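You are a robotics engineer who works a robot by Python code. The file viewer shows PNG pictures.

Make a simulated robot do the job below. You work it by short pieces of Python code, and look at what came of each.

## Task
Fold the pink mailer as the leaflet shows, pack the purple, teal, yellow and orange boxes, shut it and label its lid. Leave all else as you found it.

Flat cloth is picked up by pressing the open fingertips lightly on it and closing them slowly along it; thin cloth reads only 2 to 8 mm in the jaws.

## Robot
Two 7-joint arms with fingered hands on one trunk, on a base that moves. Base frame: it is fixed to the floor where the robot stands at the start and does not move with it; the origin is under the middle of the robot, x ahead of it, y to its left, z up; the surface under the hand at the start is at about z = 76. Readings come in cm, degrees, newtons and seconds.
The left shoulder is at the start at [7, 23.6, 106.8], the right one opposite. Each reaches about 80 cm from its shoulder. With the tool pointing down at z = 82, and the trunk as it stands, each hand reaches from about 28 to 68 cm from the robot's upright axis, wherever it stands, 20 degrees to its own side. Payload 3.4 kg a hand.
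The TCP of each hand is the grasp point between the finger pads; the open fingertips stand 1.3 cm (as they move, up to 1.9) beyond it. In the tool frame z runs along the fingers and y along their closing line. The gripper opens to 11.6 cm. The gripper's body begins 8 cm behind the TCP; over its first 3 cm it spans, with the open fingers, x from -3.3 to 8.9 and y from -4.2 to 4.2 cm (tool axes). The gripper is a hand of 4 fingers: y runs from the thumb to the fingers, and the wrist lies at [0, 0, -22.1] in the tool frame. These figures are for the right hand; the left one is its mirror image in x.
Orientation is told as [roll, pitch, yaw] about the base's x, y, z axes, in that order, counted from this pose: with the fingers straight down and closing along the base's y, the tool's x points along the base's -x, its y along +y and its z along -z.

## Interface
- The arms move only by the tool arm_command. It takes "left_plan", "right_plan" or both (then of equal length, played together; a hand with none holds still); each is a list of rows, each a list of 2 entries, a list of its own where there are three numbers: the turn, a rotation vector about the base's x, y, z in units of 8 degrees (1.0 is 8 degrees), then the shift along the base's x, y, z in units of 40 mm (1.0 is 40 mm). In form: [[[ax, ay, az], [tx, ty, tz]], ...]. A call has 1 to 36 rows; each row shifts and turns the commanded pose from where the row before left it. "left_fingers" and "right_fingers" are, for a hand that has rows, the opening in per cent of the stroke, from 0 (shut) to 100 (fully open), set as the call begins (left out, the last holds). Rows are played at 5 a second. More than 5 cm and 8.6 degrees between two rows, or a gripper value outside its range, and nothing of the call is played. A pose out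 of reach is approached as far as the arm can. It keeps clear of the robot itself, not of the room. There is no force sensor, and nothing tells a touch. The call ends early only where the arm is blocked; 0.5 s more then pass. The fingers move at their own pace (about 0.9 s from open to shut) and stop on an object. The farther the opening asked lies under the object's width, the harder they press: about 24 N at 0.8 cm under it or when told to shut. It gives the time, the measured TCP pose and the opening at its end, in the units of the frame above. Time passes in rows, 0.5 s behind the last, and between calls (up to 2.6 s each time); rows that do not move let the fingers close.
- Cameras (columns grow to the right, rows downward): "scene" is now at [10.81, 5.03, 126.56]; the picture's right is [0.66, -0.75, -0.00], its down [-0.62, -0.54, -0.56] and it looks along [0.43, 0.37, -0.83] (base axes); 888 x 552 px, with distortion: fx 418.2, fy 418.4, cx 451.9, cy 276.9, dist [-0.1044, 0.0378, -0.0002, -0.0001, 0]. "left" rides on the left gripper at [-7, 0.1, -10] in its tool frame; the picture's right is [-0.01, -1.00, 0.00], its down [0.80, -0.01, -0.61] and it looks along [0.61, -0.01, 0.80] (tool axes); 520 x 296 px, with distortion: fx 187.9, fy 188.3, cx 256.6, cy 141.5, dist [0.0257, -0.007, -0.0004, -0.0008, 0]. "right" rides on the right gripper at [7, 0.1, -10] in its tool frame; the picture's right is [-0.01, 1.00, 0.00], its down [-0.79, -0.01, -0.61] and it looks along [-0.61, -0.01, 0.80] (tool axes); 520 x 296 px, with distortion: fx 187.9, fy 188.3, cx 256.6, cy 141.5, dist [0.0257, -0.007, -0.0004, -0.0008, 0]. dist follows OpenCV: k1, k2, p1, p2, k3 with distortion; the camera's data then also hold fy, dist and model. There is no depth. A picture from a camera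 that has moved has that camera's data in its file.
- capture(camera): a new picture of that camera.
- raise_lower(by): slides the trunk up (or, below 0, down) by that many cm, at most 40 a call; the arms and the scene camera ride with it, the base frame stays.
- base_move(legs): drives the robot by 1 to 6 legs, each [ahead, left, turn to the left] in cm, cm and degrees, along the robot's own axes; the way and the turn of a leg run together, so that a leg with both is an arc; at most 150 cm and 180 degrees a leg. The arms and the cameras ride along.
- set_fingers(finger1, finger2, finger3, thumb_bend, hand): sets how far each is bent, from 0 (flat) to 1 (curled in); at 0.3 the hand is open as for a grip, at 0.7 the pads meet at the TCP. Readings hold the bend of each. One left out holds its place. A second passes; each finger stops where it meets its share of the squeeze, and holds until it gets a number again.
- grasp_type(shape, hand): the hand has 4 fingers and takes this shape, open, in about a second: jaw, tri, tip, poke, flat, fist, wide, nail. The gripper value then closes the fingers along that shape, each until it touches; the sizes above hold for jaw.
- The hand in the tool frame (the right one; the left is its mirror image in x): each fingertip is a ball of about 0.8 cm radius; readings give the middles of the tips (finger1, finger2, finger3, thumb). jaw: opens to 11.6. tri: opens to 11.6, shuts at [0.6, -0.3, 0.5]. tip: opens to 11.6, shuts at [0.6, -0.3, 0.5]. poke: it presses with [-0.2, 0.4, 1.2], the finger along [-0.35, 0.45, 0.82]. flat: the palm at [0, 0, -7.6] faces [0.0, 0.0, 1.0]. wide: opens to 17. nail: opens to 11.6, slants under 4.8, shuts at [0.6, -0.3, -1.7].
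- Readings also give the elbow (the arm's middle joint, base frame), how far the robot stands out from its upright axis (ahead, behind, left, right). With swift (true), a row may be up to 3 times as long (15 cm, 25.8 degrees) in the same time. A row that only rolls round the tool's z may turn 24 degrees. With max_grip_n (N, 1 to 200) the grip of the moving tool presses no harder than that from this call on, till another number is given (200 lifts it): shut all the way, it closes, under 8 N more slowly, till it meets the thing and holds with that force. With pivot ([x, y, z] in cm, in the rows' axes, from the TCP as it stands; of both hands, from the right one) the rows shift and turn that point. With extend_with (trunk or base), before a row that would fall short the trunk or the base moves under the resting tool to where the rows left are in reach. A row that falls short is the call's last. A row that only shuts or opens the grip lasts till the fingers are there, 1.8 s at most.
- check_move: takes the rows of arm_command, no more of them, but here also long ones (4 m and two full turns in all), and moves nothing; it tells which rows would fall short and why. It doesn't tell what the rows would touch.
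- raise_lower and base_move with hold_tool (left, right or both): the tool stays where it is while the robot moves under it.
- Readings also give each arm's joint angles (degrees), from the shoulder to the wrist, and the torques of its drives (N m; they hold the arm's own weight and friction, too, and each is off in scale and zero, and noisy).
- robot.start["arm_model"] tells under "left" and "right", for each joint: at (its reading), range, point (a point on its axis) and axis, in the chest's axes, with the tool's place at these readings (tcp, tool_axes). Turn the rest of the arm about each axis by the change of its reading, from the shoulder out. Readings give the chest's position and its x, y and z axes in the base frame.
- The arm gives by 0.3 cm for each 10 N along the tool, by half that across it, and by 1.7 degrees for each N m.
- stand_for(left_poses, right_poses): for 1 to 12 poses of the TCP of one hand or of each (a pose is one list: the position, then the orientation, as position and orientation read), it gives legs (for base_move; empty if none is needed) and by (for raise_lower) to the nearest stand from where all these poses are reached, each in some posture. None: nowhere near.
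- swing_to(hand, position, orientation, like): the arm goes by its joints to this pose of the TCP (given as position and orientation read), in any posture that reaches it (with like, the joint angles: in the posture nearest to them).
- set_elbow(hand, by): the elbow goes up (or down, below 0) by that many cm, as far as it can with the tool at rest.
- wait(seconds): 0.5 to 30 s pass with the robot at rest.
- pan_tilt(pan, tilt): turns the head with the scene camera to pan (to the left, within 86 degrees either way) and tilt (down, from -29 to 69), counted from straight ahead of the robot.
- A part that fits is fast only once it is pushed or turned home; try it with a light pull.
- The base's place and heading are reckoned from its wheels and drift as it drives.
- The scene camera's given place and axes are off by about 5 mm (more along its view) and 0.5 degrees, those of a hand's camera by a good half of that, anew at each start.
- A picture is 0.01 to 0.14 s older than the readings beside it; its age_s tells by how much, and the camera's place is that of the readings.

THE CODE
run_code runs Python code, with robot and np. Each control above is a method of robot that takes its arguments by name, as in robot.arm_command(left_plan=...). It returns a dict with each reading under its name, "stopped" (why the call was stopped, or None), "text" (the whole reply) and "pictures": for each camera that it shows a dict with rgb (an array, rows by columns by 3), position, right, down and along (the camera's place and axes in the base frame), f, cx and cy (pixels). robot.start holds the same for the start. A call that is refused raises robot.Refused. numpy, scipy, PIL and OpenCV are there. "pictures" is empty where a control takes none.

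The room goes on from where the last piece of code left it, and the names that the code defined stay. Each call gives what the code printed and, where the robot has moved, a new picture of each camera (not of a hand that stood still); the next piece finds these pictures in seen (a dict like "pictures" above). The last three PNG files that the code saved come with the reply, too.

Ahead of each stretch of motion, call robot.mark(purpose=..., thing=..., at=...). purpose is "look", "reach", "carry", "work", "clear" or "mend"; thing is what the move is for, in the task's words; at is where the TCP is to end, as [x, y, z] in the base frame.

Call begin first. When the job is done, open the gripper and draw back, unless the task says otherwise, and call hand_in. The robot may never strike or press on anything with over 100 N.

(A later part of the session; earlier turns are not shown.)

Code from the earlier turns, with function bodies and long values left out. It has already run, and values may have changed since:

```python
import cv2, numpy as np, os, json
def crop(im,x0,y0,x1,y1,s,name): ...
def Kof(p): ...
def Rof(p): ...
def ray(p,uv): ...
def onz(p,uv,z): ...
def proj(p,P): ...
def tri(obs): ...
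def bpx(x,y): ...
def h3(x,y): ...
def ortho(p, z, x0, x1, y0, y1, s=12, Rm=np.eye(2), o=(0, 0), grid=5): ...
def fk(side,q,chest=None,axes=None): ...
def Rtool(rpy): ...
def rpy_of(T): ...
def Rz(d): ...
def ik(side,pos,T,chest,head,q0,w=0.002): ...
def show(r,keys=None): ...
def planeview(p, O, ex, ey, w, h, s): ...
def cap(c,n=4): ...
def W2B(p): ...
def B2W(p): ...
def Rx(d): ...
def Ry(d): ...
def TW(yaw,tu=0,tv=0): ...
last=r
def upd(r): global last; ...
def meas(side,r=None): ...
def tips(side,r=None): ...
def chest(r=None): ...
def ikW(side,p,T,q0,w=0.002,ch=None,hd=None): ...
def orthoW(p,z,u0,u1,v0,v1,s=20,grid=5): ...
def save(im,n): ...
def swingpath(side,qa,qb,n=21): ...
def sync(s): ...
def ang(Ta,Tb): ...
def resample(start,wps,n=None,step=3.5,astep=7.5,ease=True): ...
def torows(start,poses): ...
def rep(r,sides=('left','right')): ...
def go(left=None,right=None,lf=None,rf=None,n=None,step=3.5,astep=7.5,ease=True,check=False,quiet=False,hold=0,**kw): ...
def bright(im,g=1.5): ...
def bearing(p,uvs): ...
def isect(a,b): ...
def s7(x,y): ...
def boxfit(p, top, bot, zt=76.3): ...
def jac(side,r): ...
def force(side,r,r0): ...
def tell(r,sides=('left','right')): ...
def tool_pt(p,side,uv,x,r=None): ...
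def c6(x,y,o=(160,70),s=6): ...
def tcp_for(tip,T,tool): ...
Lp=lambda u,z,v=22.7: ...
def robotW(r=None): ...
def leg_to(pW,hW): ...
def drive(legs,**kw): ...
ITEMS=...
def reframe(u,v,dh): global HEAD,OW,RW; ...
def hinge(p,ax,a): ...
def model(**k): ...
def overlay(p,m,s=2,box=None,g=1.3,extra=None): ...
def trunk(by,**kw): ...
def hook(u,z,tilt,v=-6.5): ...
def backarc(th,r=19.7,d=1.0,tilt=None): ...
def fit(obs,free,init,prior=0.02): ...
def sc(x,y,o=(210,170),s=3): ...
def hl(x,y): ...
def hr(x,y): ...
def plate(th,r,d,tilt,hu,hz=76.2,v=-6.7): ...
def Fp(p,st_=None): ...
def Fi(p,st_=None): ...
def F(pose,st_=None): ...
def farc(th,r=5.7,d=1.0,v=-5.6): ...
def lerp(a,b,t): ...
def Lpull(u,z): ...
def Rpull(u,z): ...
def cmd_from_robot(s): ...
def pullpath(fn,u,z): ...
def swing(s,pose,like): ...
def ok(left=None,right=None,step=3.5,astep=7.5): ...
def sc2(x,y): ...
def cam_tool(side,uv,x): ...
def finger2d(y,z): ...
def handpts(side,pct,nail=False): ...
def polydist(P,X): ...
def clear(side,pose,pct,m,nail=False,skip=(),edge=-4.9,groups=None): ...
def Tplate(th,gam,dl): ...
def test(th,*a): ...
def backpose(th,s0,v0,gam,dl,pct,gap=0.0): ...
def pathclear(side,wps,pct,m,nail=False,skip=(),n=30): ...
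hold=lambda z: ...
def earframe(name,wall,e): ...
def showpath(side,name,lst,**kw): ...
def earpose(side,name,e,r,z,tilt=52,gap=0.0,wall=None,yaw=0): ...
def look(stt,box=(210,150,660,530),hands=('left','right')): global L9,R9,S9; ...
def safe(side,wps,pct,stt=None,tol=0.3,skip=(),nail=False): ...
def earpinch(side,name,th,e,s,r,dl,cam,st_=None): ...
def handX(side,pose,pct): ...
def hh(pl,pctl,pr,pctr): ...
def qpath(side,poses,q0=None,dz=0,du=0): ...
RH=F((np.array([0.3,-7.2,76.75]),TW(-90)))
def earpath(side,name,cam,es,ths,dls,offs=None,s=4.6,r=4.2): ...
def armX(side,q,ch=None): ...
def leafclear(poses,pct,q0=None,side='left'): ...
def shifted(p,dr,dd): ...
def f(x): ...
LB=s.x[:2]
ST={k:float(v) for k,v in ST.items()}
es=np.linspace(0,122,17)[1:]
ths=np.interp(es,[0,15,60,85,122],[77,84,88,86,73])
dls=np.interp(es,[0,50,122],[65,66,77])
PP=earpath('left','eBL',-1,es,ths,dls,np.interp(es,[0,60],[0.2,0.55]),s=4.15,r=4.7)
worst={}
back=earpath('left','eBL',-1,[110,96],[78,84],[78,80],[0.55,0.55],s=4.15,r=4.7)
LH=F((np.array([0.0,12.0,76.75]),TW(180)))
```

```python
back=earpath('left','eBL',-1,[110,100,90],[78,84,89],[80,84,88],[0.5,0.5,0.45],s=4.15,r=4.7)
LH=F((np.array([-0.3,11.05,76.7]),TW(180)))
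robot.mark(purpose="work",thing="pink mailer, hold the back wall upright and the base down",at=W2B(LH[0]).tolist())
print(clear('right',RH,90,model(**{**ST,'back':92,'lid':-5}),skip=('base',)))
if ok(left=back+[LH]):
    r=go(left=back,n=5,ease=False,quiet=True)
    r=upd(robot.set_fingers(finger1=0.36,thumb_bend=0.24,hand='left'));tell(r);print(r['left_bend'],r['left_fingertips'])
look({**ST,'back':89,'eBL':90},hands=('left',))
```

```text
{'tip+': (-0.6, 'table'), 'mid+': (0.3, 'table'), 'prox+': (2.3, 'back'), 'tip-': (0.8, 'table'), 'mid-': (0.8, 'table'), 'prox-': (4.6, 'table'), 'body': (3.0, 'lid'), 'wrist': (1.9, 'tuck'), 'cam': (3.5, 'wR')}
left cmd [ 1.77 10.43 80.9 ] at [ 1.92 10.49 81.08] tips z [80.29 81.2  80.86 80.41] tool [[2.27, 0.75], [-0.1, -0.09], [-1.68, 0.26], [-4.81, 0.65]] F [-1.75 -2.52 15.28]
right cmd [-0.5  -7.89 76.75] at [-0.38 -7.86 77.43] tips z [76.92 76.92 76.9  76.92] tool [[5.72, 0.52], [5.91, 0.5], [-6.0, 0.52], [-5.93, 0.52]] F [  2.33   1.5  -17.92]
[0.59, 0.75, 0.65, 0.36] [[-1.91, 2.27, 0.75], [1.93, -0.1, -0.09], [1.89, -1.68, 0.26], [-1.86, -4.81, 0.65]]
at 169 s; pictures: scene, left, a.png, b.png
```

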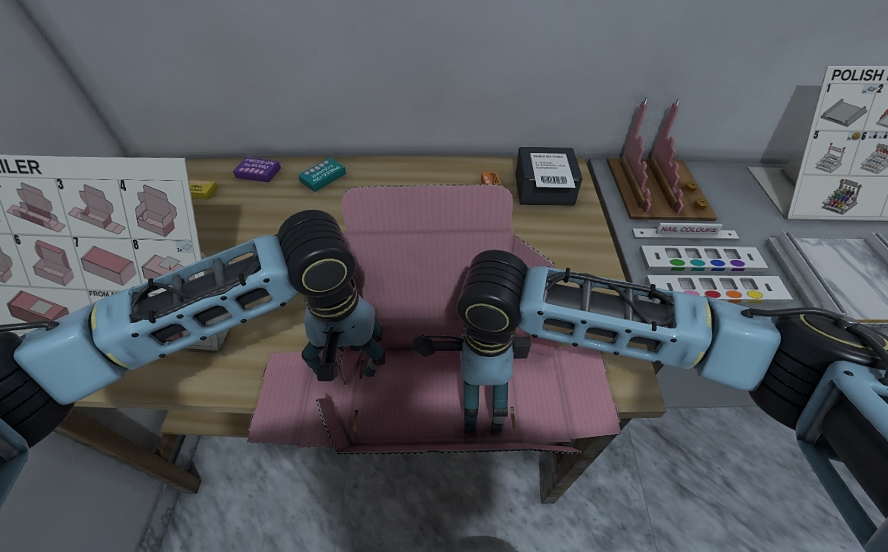

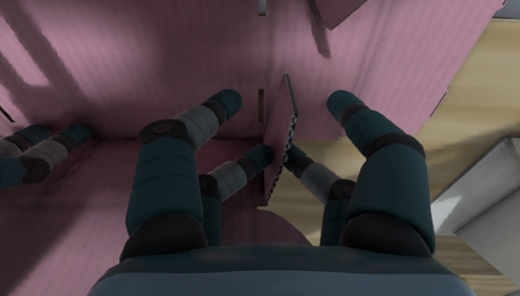

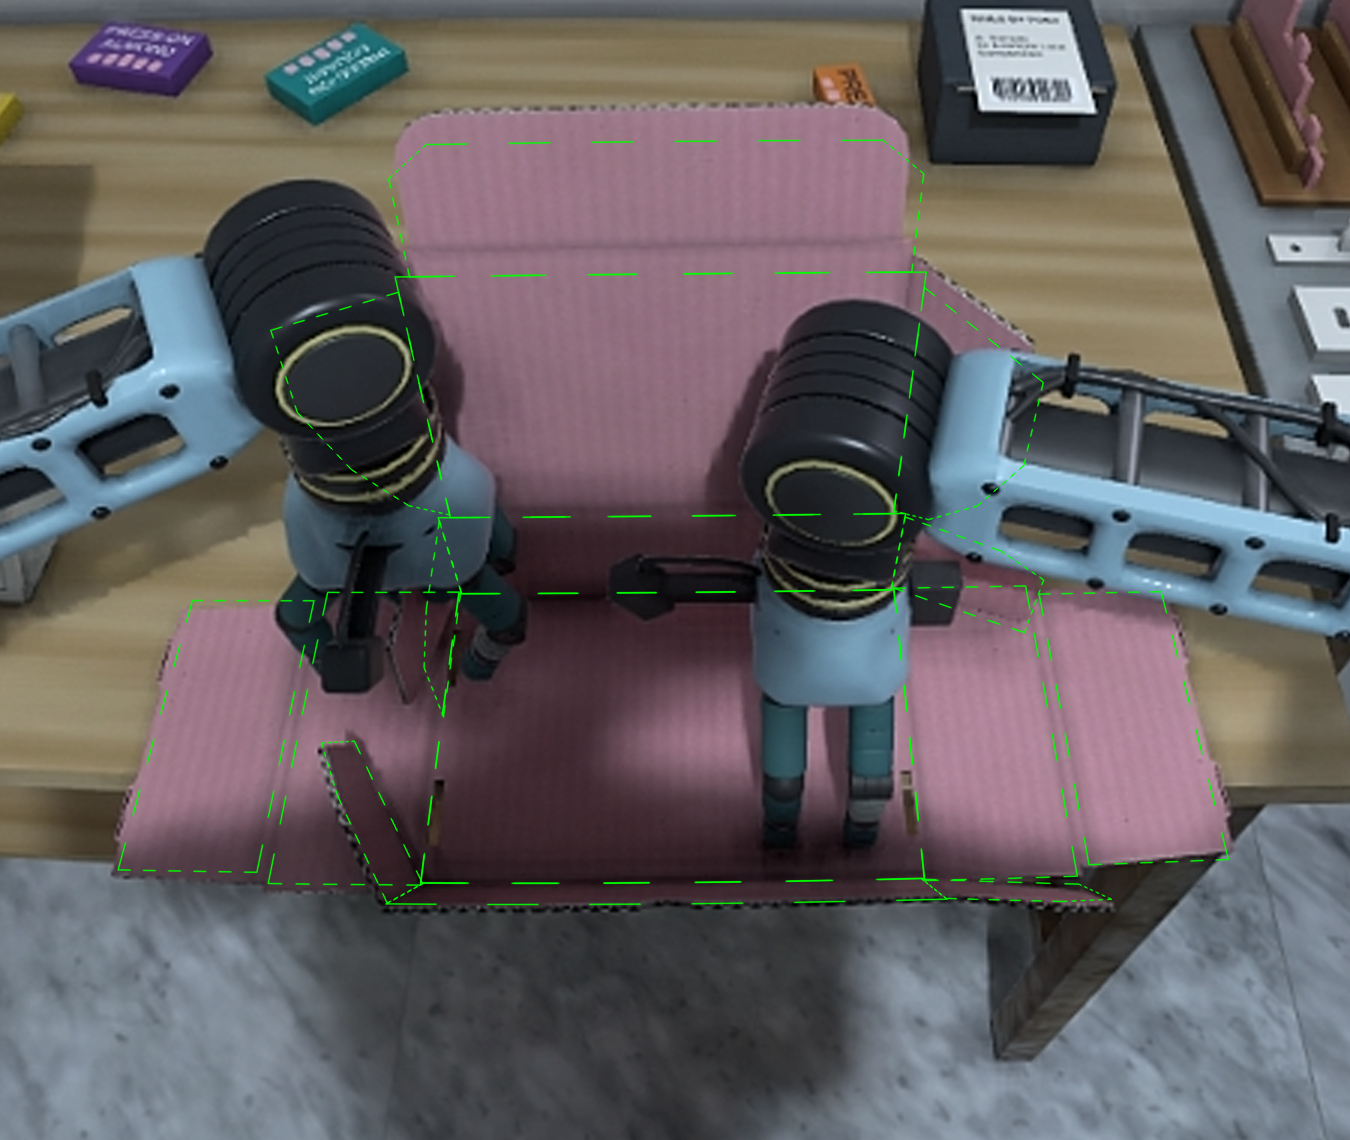

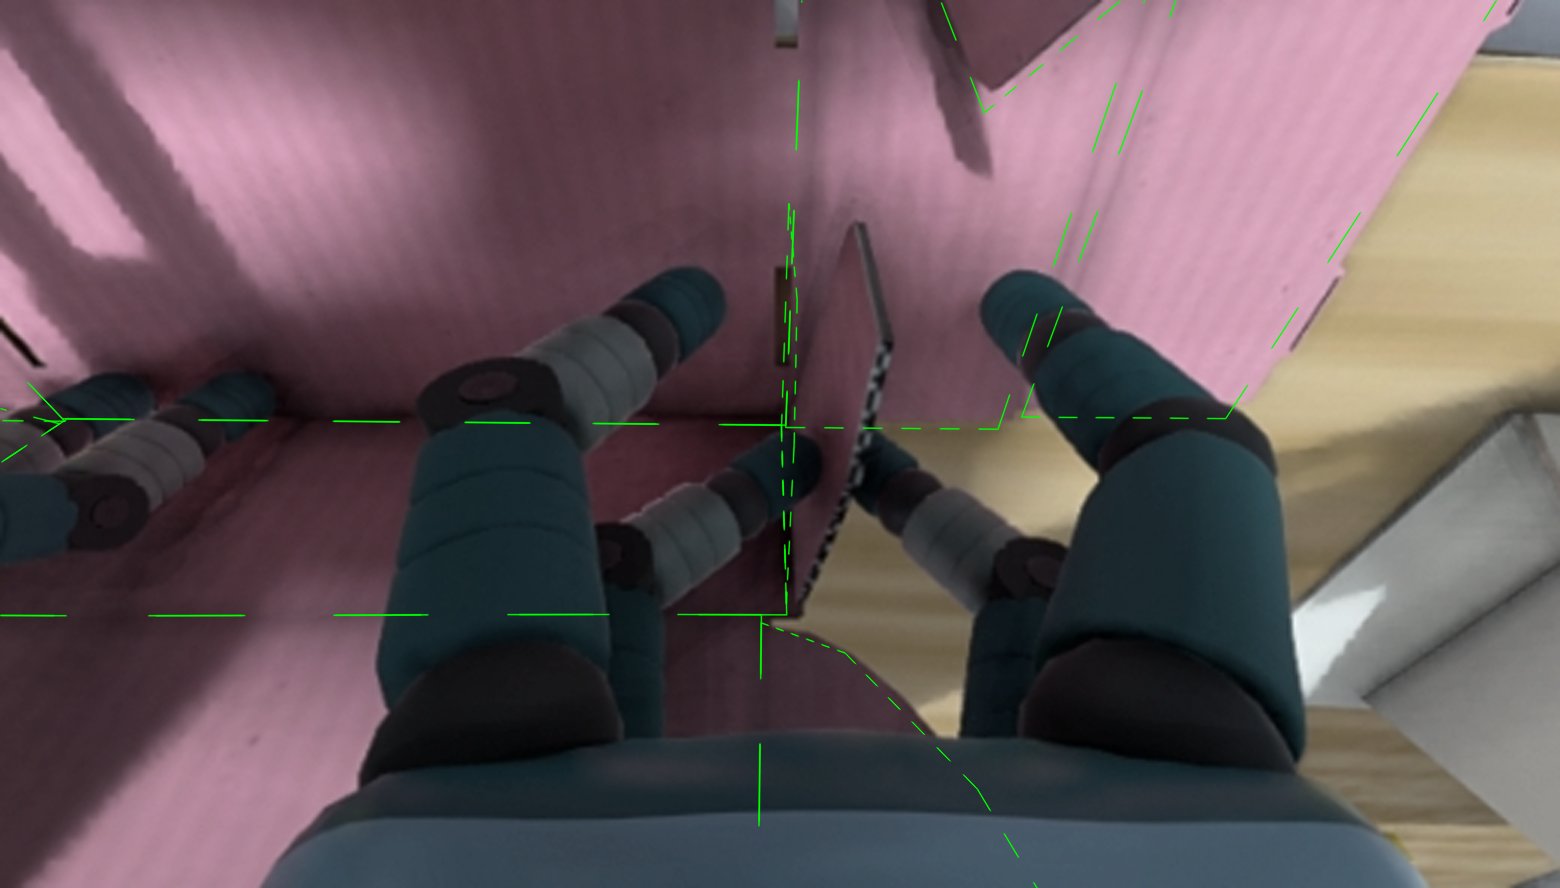

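```python
r=go(left=[(LH[0]+[1.2,0,2.3],LH[1]),(LH[0]+[0,0,1.3],LH[1])],n=6,quiet=True);tell(r);print(r['left_bend'],r['left_fingertips'])
look({**ST,'back':90,'eBL':85},hands=('left',))
```

```text
left cmd [-1.61 10.34 78.  ] at [-1.36 10.41 78.3 ] tips z [77.36 78.4  78.06 78.1 ] tool [[3.53, 0.9], [-0.1, -0.09], [-1.68, 0.26], [-6.69, 0.25]] F [-5.01 -3.11 16.12]
right cmd [-0.5  -7.89 76.75] at [-0.37 -7.85 77.43] tips z [76.92 76.92 76.9  76.92] tool [[5.72, 0.52], [5.91, 0.5], [-6.0, 0.52], [-5.93, 0.52]] F [  2.91   1.8  -17.89]
[0.5, 0.75, 0.65, 0.31] [[-1.9, 3.53, 0.9], [1.93, -0.1, -0.09], [1.89, -1.68, 0.26], [-1.8, -6.69, 0.25]]
at 171 s; pictures: scene, left, a.png, b.png
```

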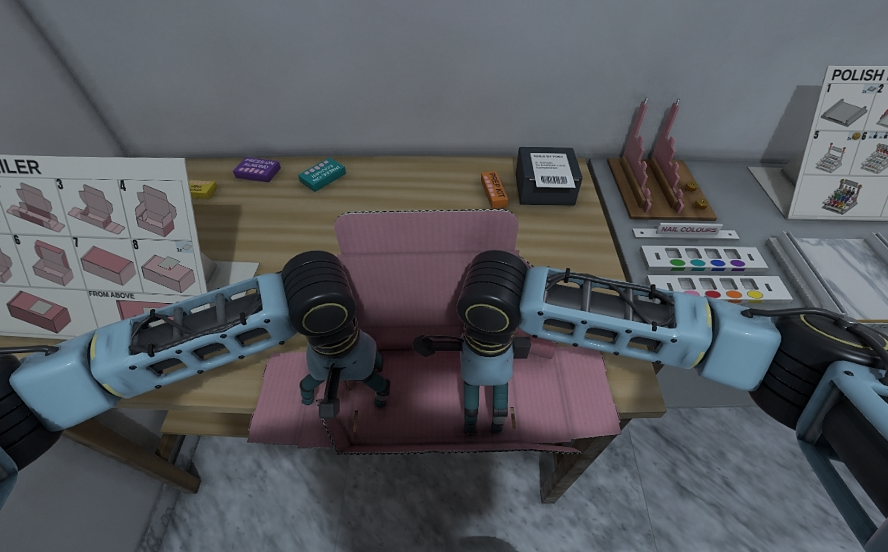

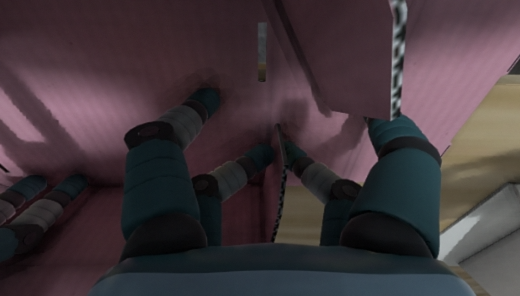

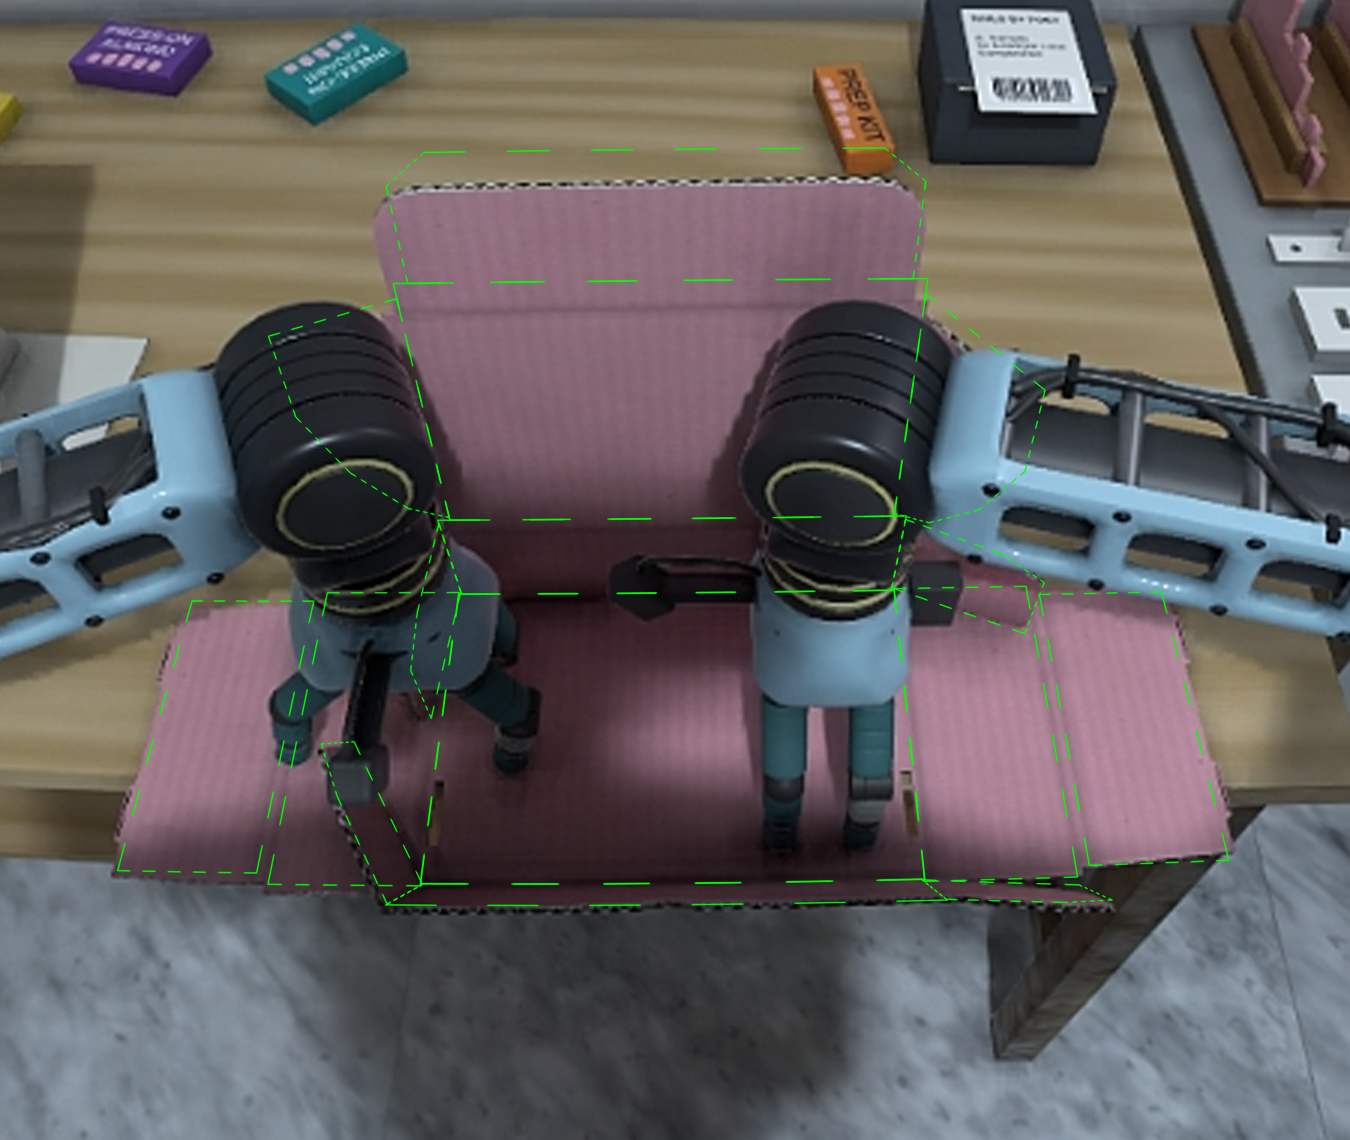

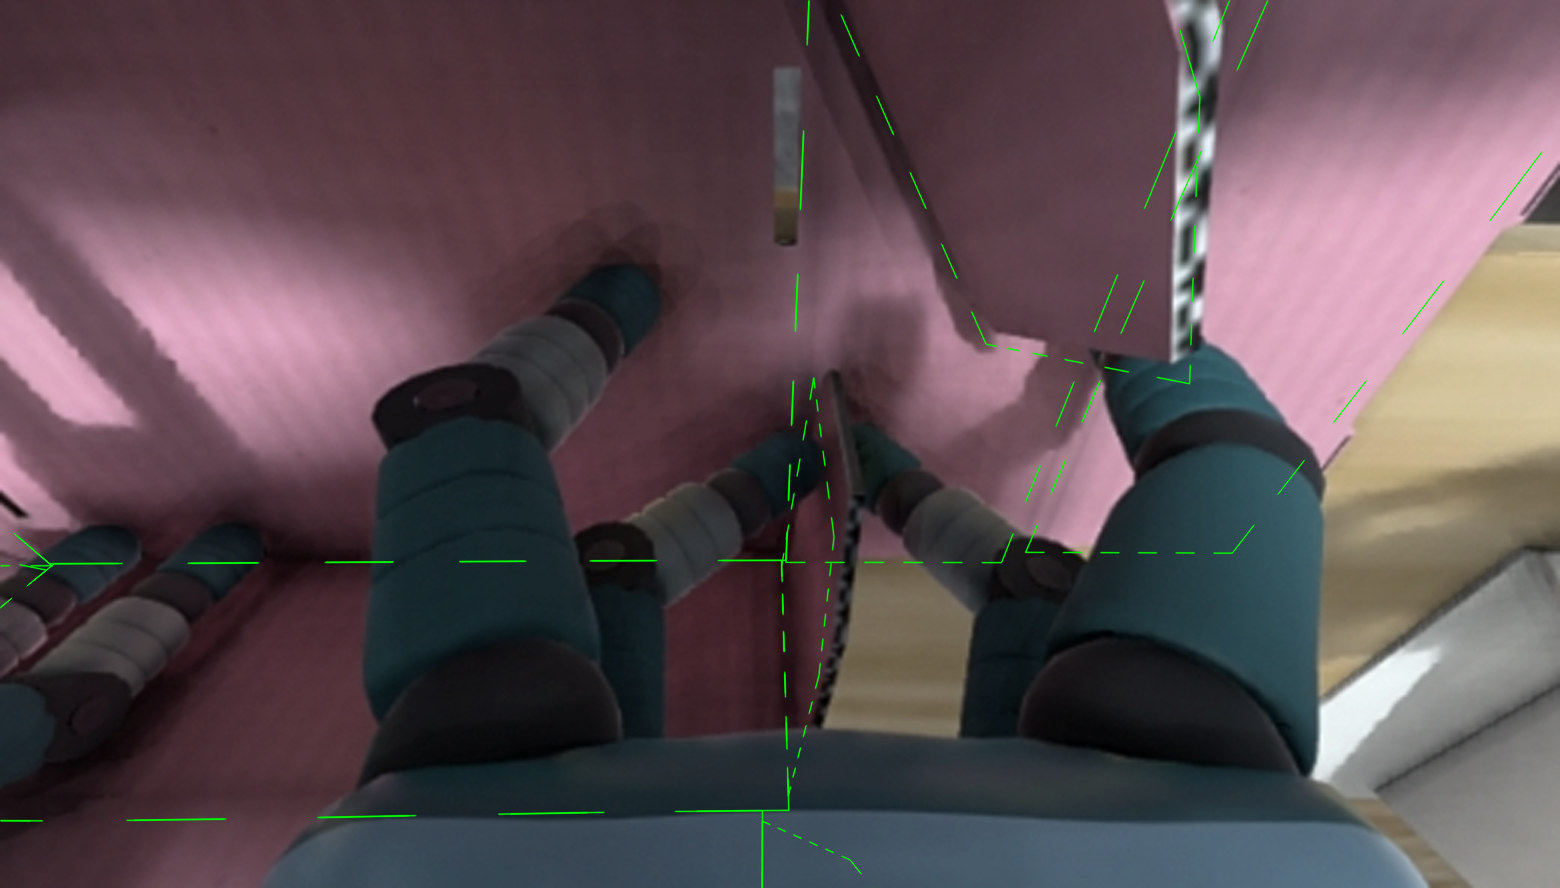

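```python
r=upd(robot.wait(seconds=0.5));print(r['left_bend'],r['left_fingertips'],tips('left')[:,2])
```

```text
[0.5, 0.75, 0.65, 0.31] [[-1.91, 3.68, 0.92], [1.93, -0.1, -0.09], [1.89, -1.68, 0.26], [-1.8, -6.69, 0.25]] [77.34 78.39 78.05 78.08]
at 172 s; pictures: scene
```

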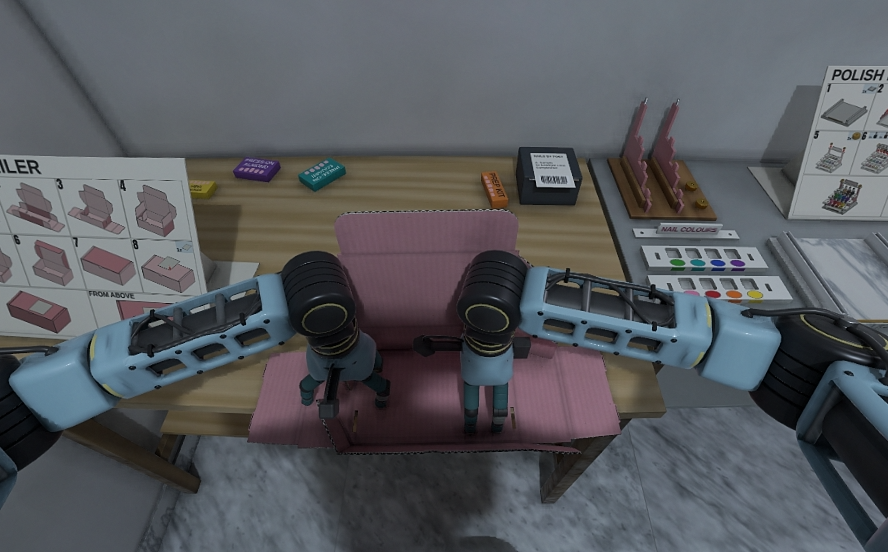

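```python
r=upd(robot.set_fingers(finger1=0.24,hand='left'));print(r['text'][:200]);print(r['left_bend'],r['left_fingertips'],tips('left')[:,2])
```

```text
clock: 172.7
left_position: [20.41, 28.37, 78.28]
left_orientation: [-0.4, 0.2, -159.0]
left_opening: 10.63
left_shape: fingers
left_bend: [0.4, 0.75, 0.65, 0.2]
left_fingertips: [[-1.85, 5.13, 0.8], 
[0.4, 0.75, 0.65, 0.2] [[-1.85, 5.13, 0.8], [1.93, -0.1, -0.09], [1.89, -1.68, 0.26], [-1.83, -6.91, 0.3]] [77.44 78.38 78.04 78.02]
at 173 s; pictures: scene, left
```

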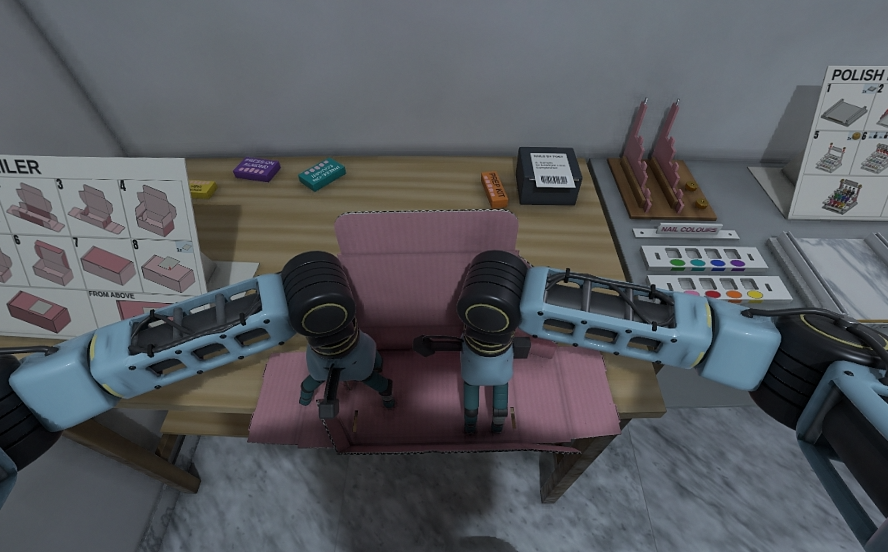

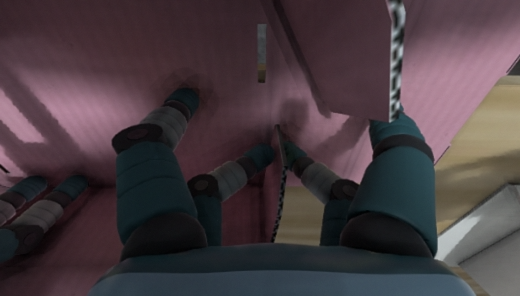

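```python
rb=dict(last)
LH=(LH[0]+[0,0.1,-0.1],Rx(-2.6)@LH[1])
r=go(left=[LH],n=3,quiet=True,max_grip_n=200);tell(r);print(r['left_bend'],r['left_fingertips'],force('left',r,rb))
look({**ST,'back':92,'eBL':82},hands=('left','right'))
```

```text
left cmd [-1.61 10.44 76.6 ] at [-1.36 10.38 77.5 ] tips z [77.42 77.49 77.29 77.  ] tool [[7.24, 0.25], [-0.06, 0.03], [-1.63, 0.18], [-6.91, 0.3]] F [-2.16 -5.75 -1.74]
right cmd [-0.5  -7.89 76.75] at [-0.41 -7.86 77.43] tips z [76.85 76.94 76.9  76.92] tool [[5.99, 0.59], [5.99, 0.48], [-6.0, 0.52], [-5.93, 0.52]] F [  1.38   0.92 -17.13]
[0.23, 0.75, 0.65, 0.23] [[-1.88, 7.24, 0.25], [1.95, -0.06, 0.03], [1.9, -1.63, 0.18], [-1.83, -6.91, 0.3]] [  2.53  -3.13 -18.94]
at 174 s; pictures: scene, left, a.png, b.png
```

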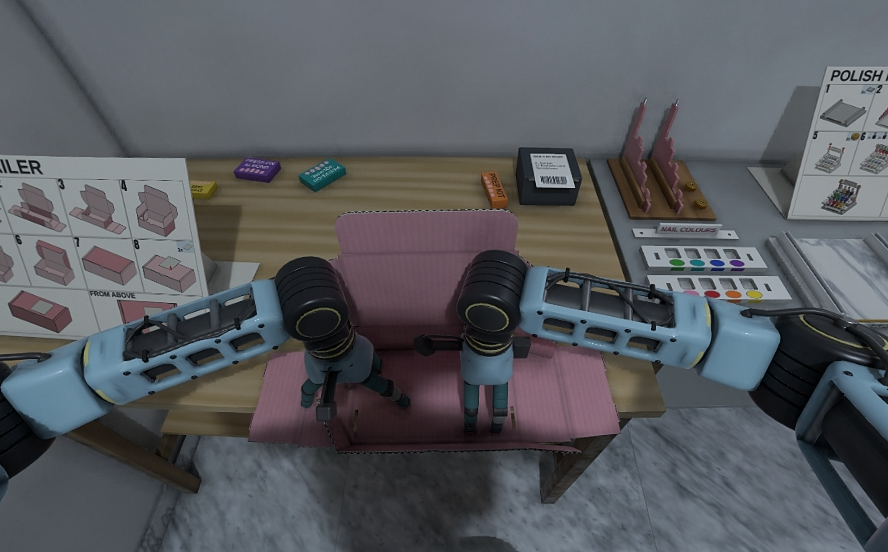

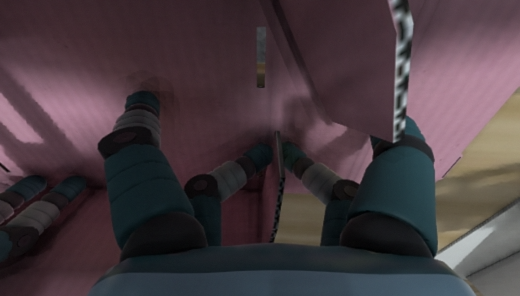

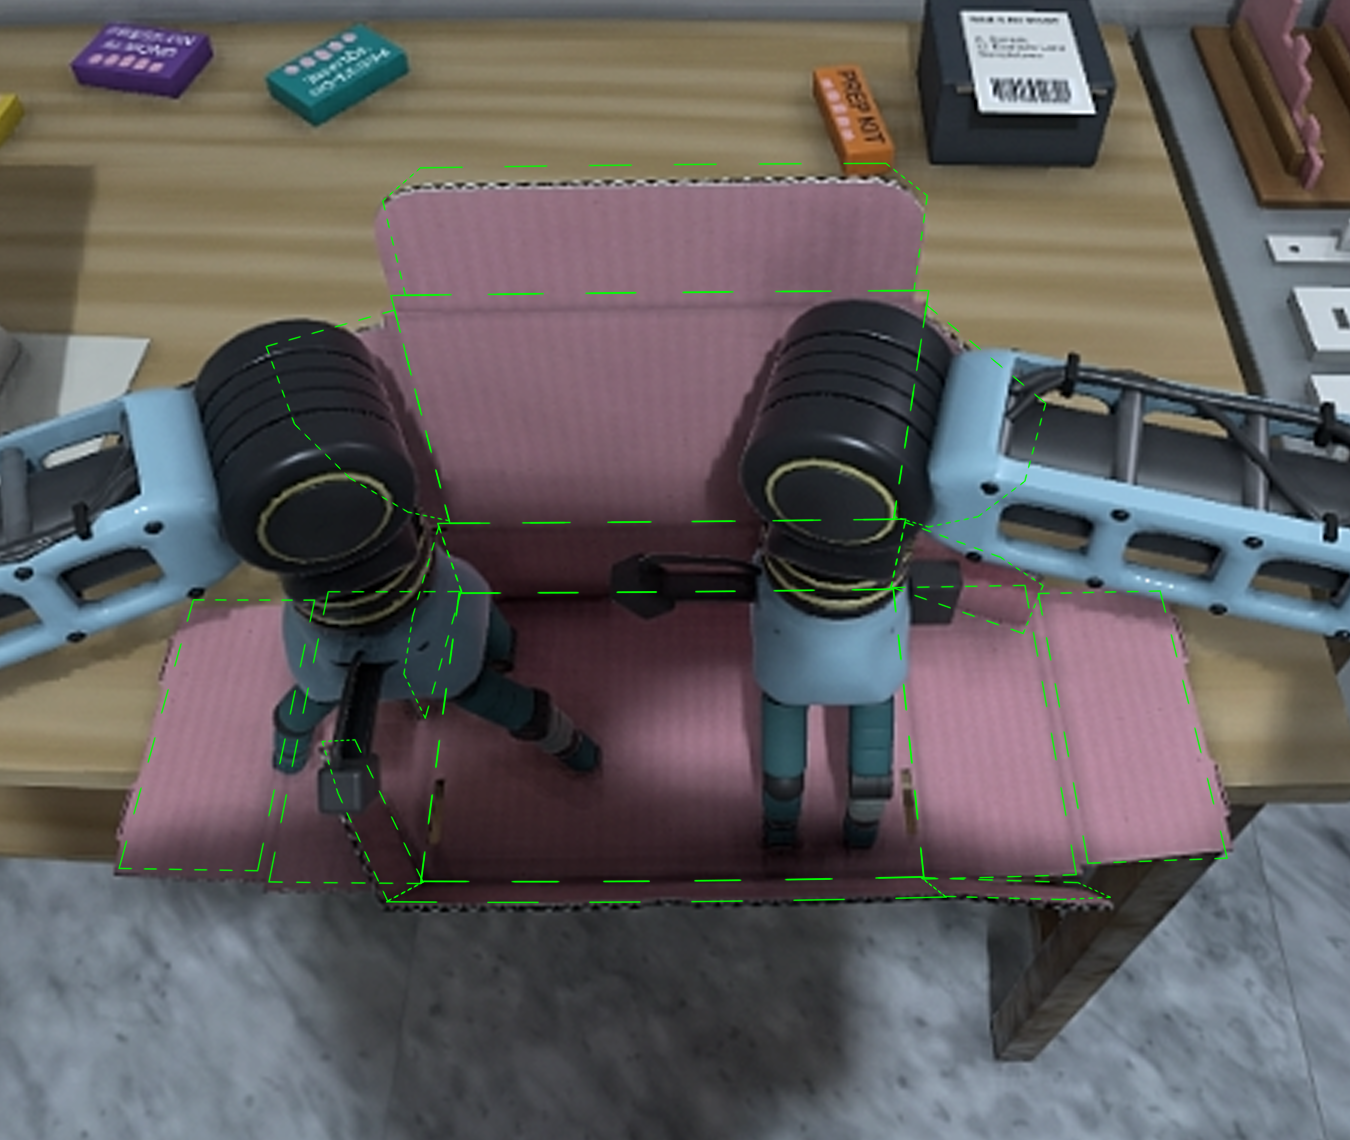

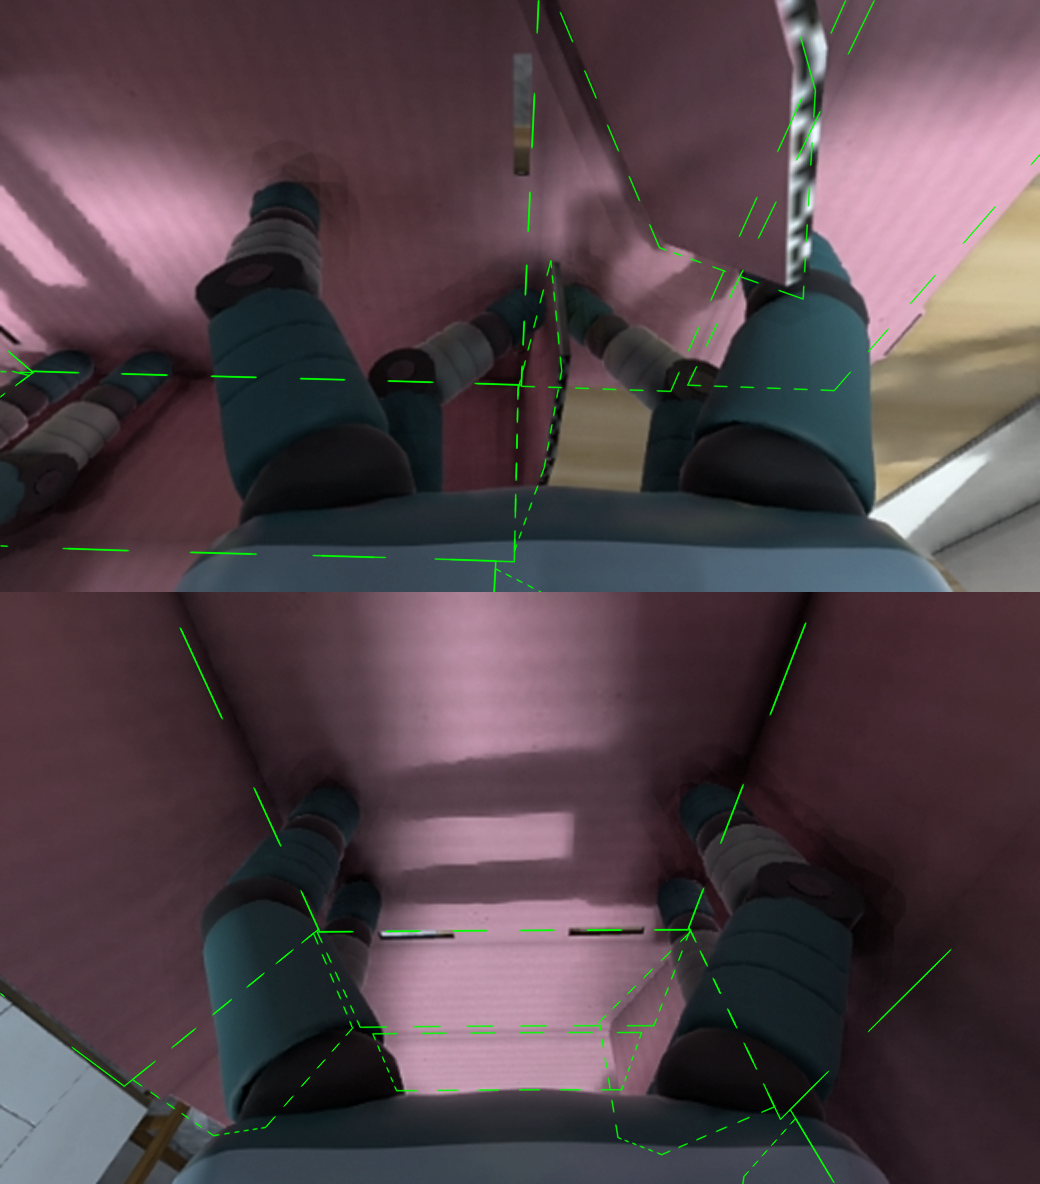

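```python
LH=(LH[0]+[0,-0.05,0],Rx(2.9)@LH[1])
r=go(left=[LH],n=1,quiet=True);tell(r);print(force('left',r,rb))
print(ITEMS)
S9=cap('scene');L9=cap('left');R9=cap('right')
save(crop(S9['rgb'],470,160,530,220,12) if False else cv2.resize(bright(S9['rgb'],1.3)[140:220,465:595],None,fx=10,fy=10,interpolation=cv2.INTER_CUBIC),'c.png')
look({**ST,'back':94,'eBL':82,'h':2.1,'x':-1.15},hands=('left','right'))
```

```text
left cmd [-1.61 10.39 76.6 ] at [-1.53 10.5  77.38] tips z [77.03 77.38 77.25 77.17] tool [[7.26, 0.22], [-0.06, 0.03], [-1.63, 0.18], [-6.86, 0.28]] F [-0.94 -6.69  0.5 ]
right cmd [-0.5  -7.89 76.75] at [-0.41 -7.86 77.43] tips z [76.85 76.94 76.9  76.92] tool [[5.99, 0.59], [5.99, 0.48], [-6.0, 0.52], [-5.93, 0.52]] F [  1.43   1.62 -17.3 ]
[  3.81  -3.69 -16.72]
{'yellow': (array([50.05, 86.66, 76.05]), 14.900000000000002), 'purple': (array([60.65, 77.94, 76.05]), 7.700000000000003), 'teal': (array([64.07, 61.9 , 76.05]), -20.9)}
at 175 s; pictures: scene, c.png, a.png, b.png
```

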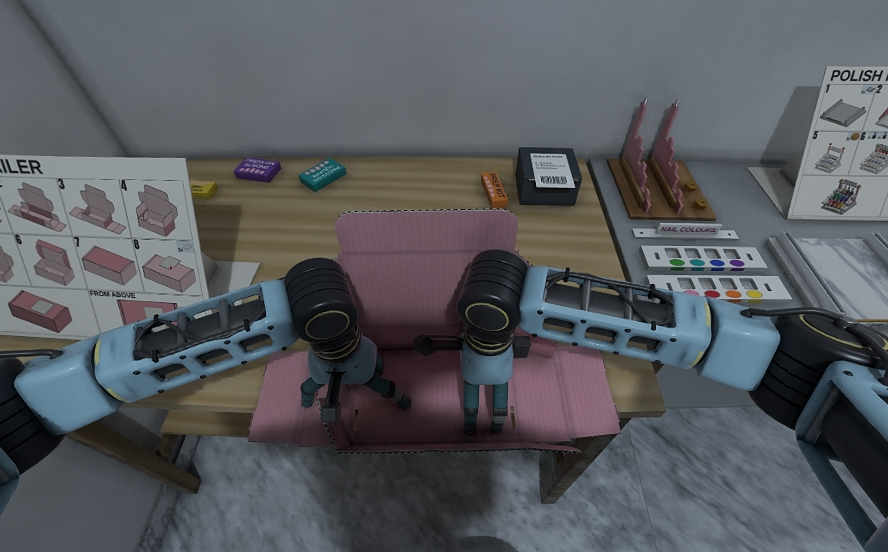

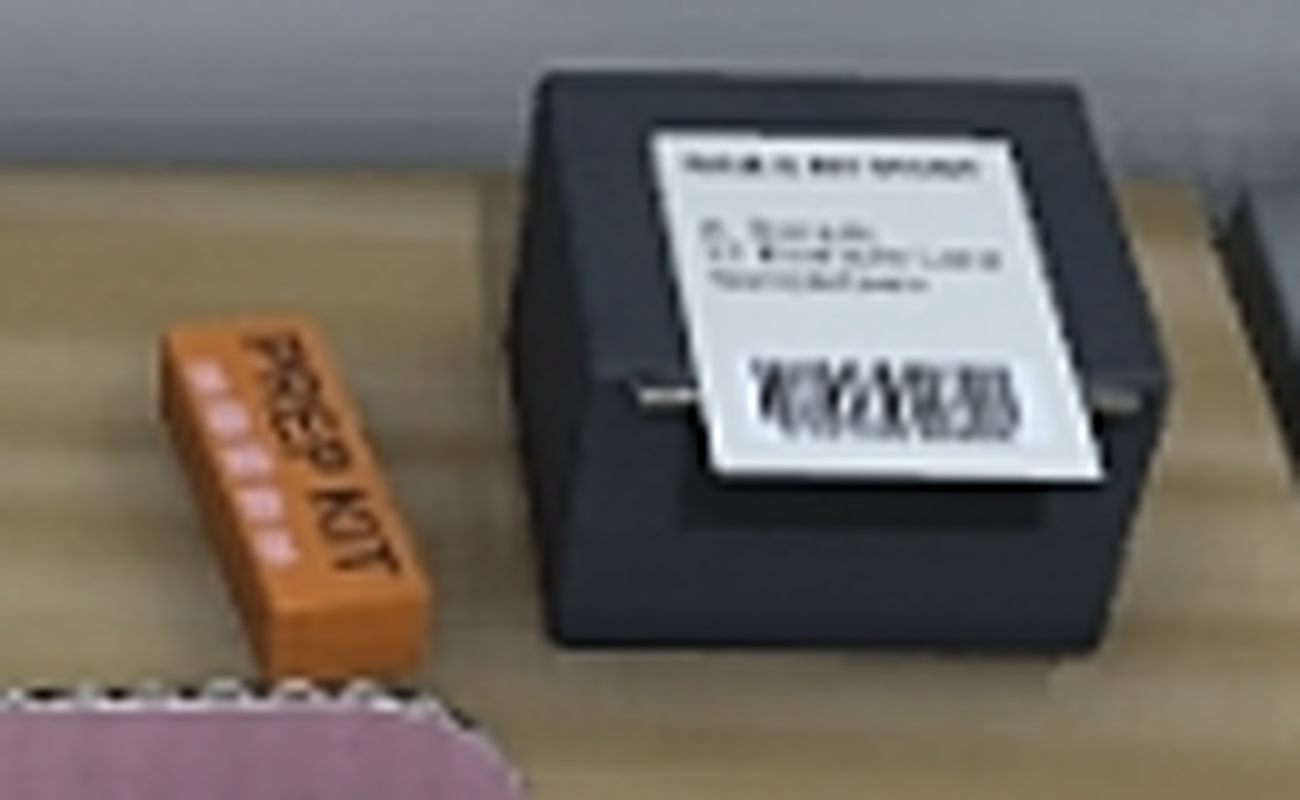

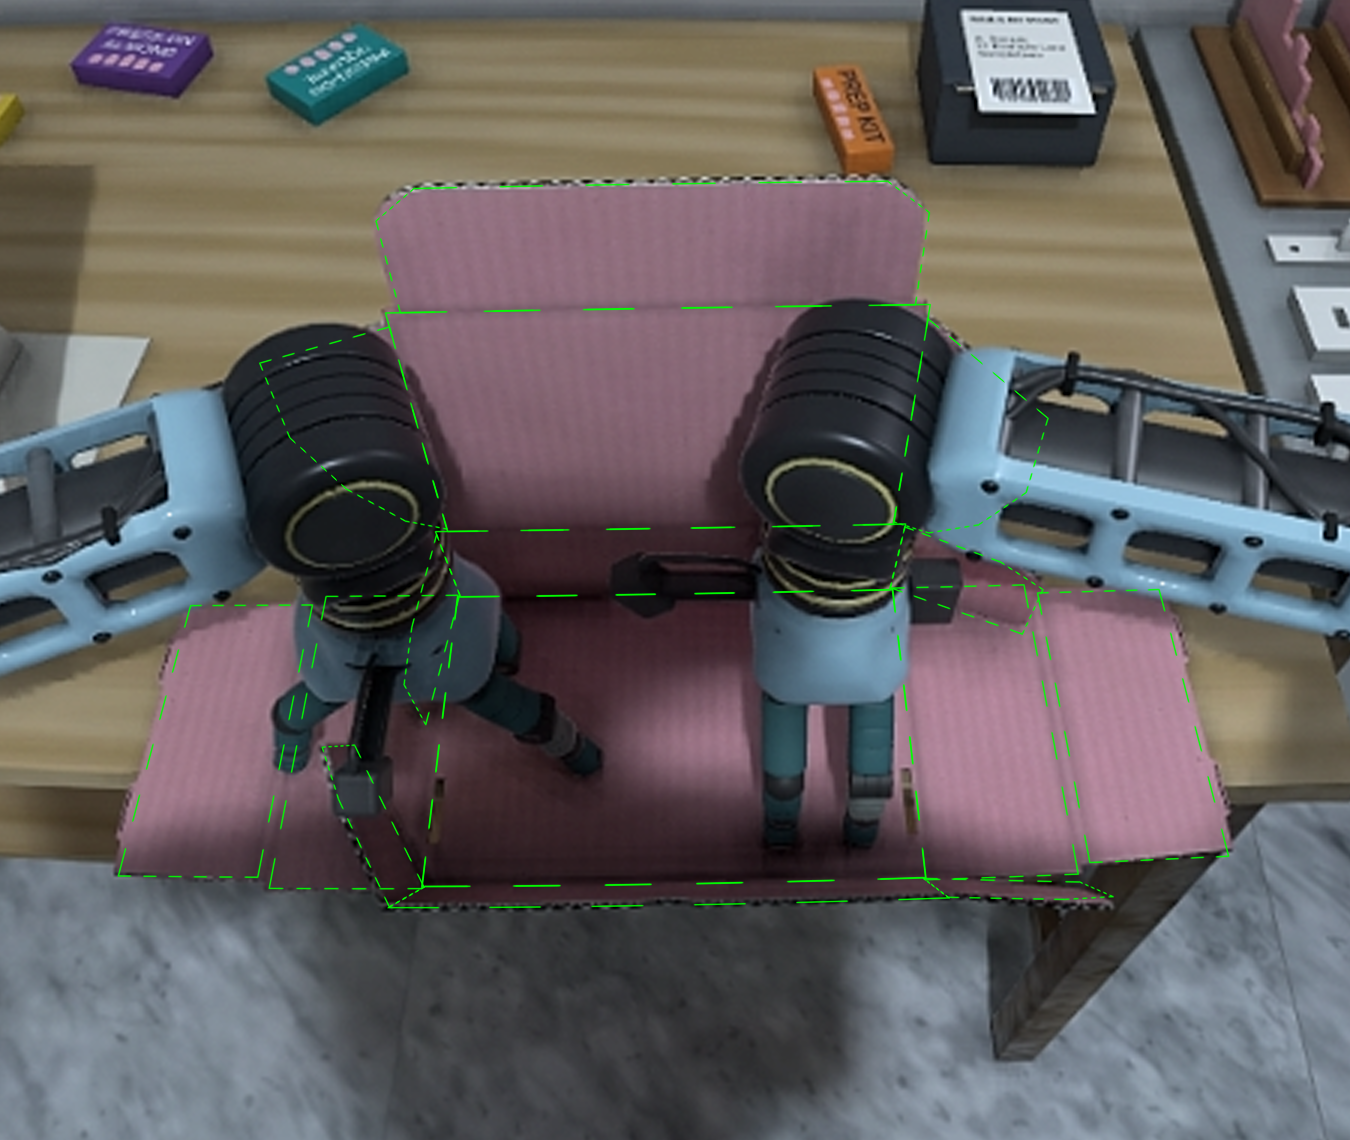

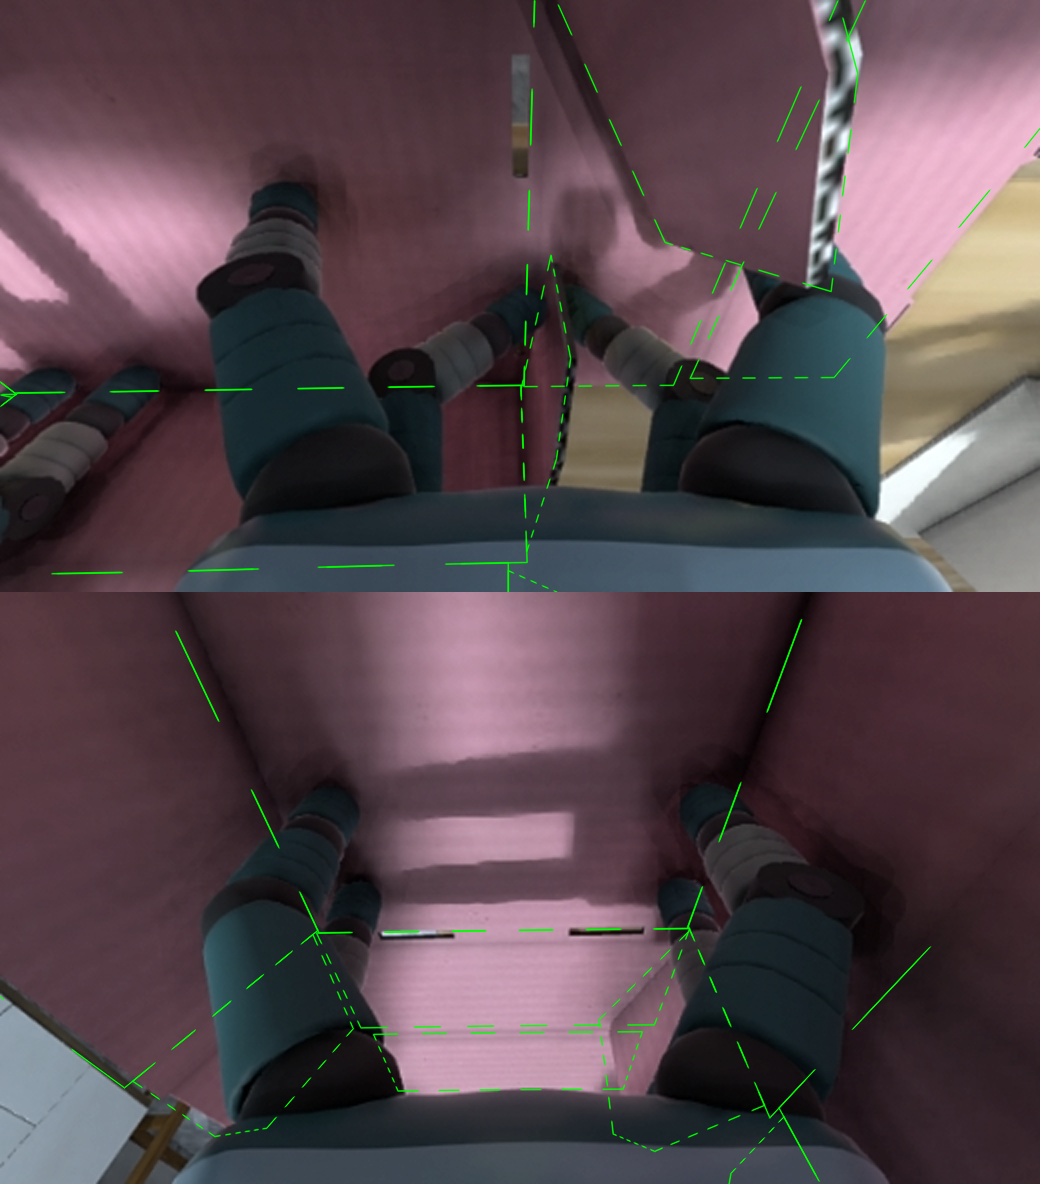

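```python
c10=lambda x,y:np.array([465+(x+0.5)/10-0.5,140+(y+0.5)/10-0.5])
Sor=S9
ORANGE=boxfit(S9,[c10(163,328),c10(312,317),c10(432,592),c10(270,607)],{3:c10(268,680),2:c10(425,668)},76.03);print('orange',ORANGE)
PRINTER=boxfit(S9,[c10(545,73),c10(1078,88),c10(1170,375),c10(592,375)],{3:c10(555,648),2:c10(1100,655)},76.03);print('printer',PRINTER)
zl=76.03+PRINTER[0][5]+0.1
print('label',[B2W(onz(S9,c10(*p),zl)).round(1) for p in((650,133),(1008,140),(1103,478),(715,472))])
ST.update(back=94,eBL=82,h=2.1,x=-1.15,lid=-6)
tp=np.array([Fi(t) for t in tips('left')]);print(tp)
pin=(tp[1]+tp[2])/2;o,w,d,no=earframe('eBL',94,82);s0,r0_=(pin-o)@w,(pin-o)@d;print('pinch s,r',s0,r0_)
for th in(80,78,76,74):
    o,w,d,no=earframe('eBL',th,82);pn=o+s0*w+r0_*d
    for pitch in(12,15,18):
        T=TW(180,pitch);tcp=pn-T@np.array([1.92,-0.85,0.1]);ft=tcp+T@np.array([-1.87,4.8,0.83])
        c=clear('left',F((tcp,T)),70,model(**{**ST,'back':th}),skip=('eBL','base','oL'),groups=('cam','body','prox-','mid-','wrist'))
        print(th,pitch,tcp.round(2),'front tip z',ft[2].round(2),{k:v for k,v in c.items() if v[0]<2})
```

```text
orange (array([ 46.12, -11.75,  11.44,   9.97,   3.48,   2.02]), np.float64(0.3615340956651778))
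printer (array([ 47.65, -23.21,   0.3 ,  10.78,  11.89,   7.28]), np.float64(0.5482285232603203))
label [array([ 50.7, -19.3,  83.4]), array([ 50.7, -27.2,  83.4]), array([ 38.9, -27.1,  83.4]), array([ 38.8, -19.3,  83.4])]
[[-1.88  3.97 77.03]
 [ 1.98 11.25 77.38]
 [ 1.95 12.82 77.25]
 [-1.83 18.09 77.17]]
pinch s,r 1.5425003855676314 5.683115478534371
80 12 [ 0.55 11.44 78.36] front tip z 77.16 {'mid-': (0.3, 'eFL'), 'prox-': (0.1, 'eFL'), 'body': (1.7, 'eFL')}
80 15 [ 0.57 11.44 78.27] front tip z 76.98 {'mid-': (0.2, 'eFL'), 'prox-': (-0.2, 'eFL'), 'body': (1.4, 'eFL')}
80 18 [ 0.59 11.44 78.17] front tip z 76.8 {'mid-': (0.0, 'eFL'), 'prox-': (-0.5, 'eFL'), 'body': (1.0, 'eFL'), 'cam': (1.5, 'eFL')}
78 12 [ 0.64 11.44 78.55] front tip z 77.35 {'mid-': (0.4, 'eFL'), 'prox-': (0.2, 'eFL'), 'body': (1.9, 'eFL')}
78 15 [ 0.66 11.44 78.45] front tip z 77.16 {'mid-': (0.3, 'eFL'), 'prox-': (-0.1, 'eFL'), 'body': (1.5, 'eFL')}
78 18 [ 0.68 11.44 78.35] front tip z 76.98 {'mid-': (0.1, 'eFL'), 'prox-': (-0.4, 'eFL'), 'body': (1.2, 'eFL'), 'cam': (1.6, 'eFL')}
76 12 [ 0.73 11.44 78.73] front tip z 77.53 {'mid-': (0.5, 'eFL'), 'prox-': (0.4, 'eFL')}
76 15 [ 0.75 11.44 78.63] front tip z 77.34 {'mid-': (0.4, 'eFL'), 'prox-': (0.1, 'eFL'), 'body': (1.7, 'eFL')}
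76 18 [ 0.78 11.44 78.53] front tip z 77.16 {'mid-': (0.2, 'eFL'), 'prox-': (-0.2, 'eFL'), 'body': (1.4, 'eFL'), 'cam': (1.8, 'eFL')}
74 12 [ 0.84 11.44 78.9 ] front tip z 77.7 {'mid-': (0.6, 'eFL'), 'prox-': (0.6, 'eFL')}
74 15 [ 0.85 11.44 78.8 ] front tip z 77.52 {'mid-': (0.5, 'eFL'), 'prox-': (0.3, 'eFL'), 'body': (1.9, 'eFL')}
74 18 [ 0.88 11.44 78.71] front tip z 77.34 {'mid-': (0.3, 'eFL'), 'prox-': (-0.0, 'eFL'), 'body': (1.5, 'eFL'), 'cam': (1.9, 'eFL')}
at 175 s; pictures: none, as the robot has not moved
```

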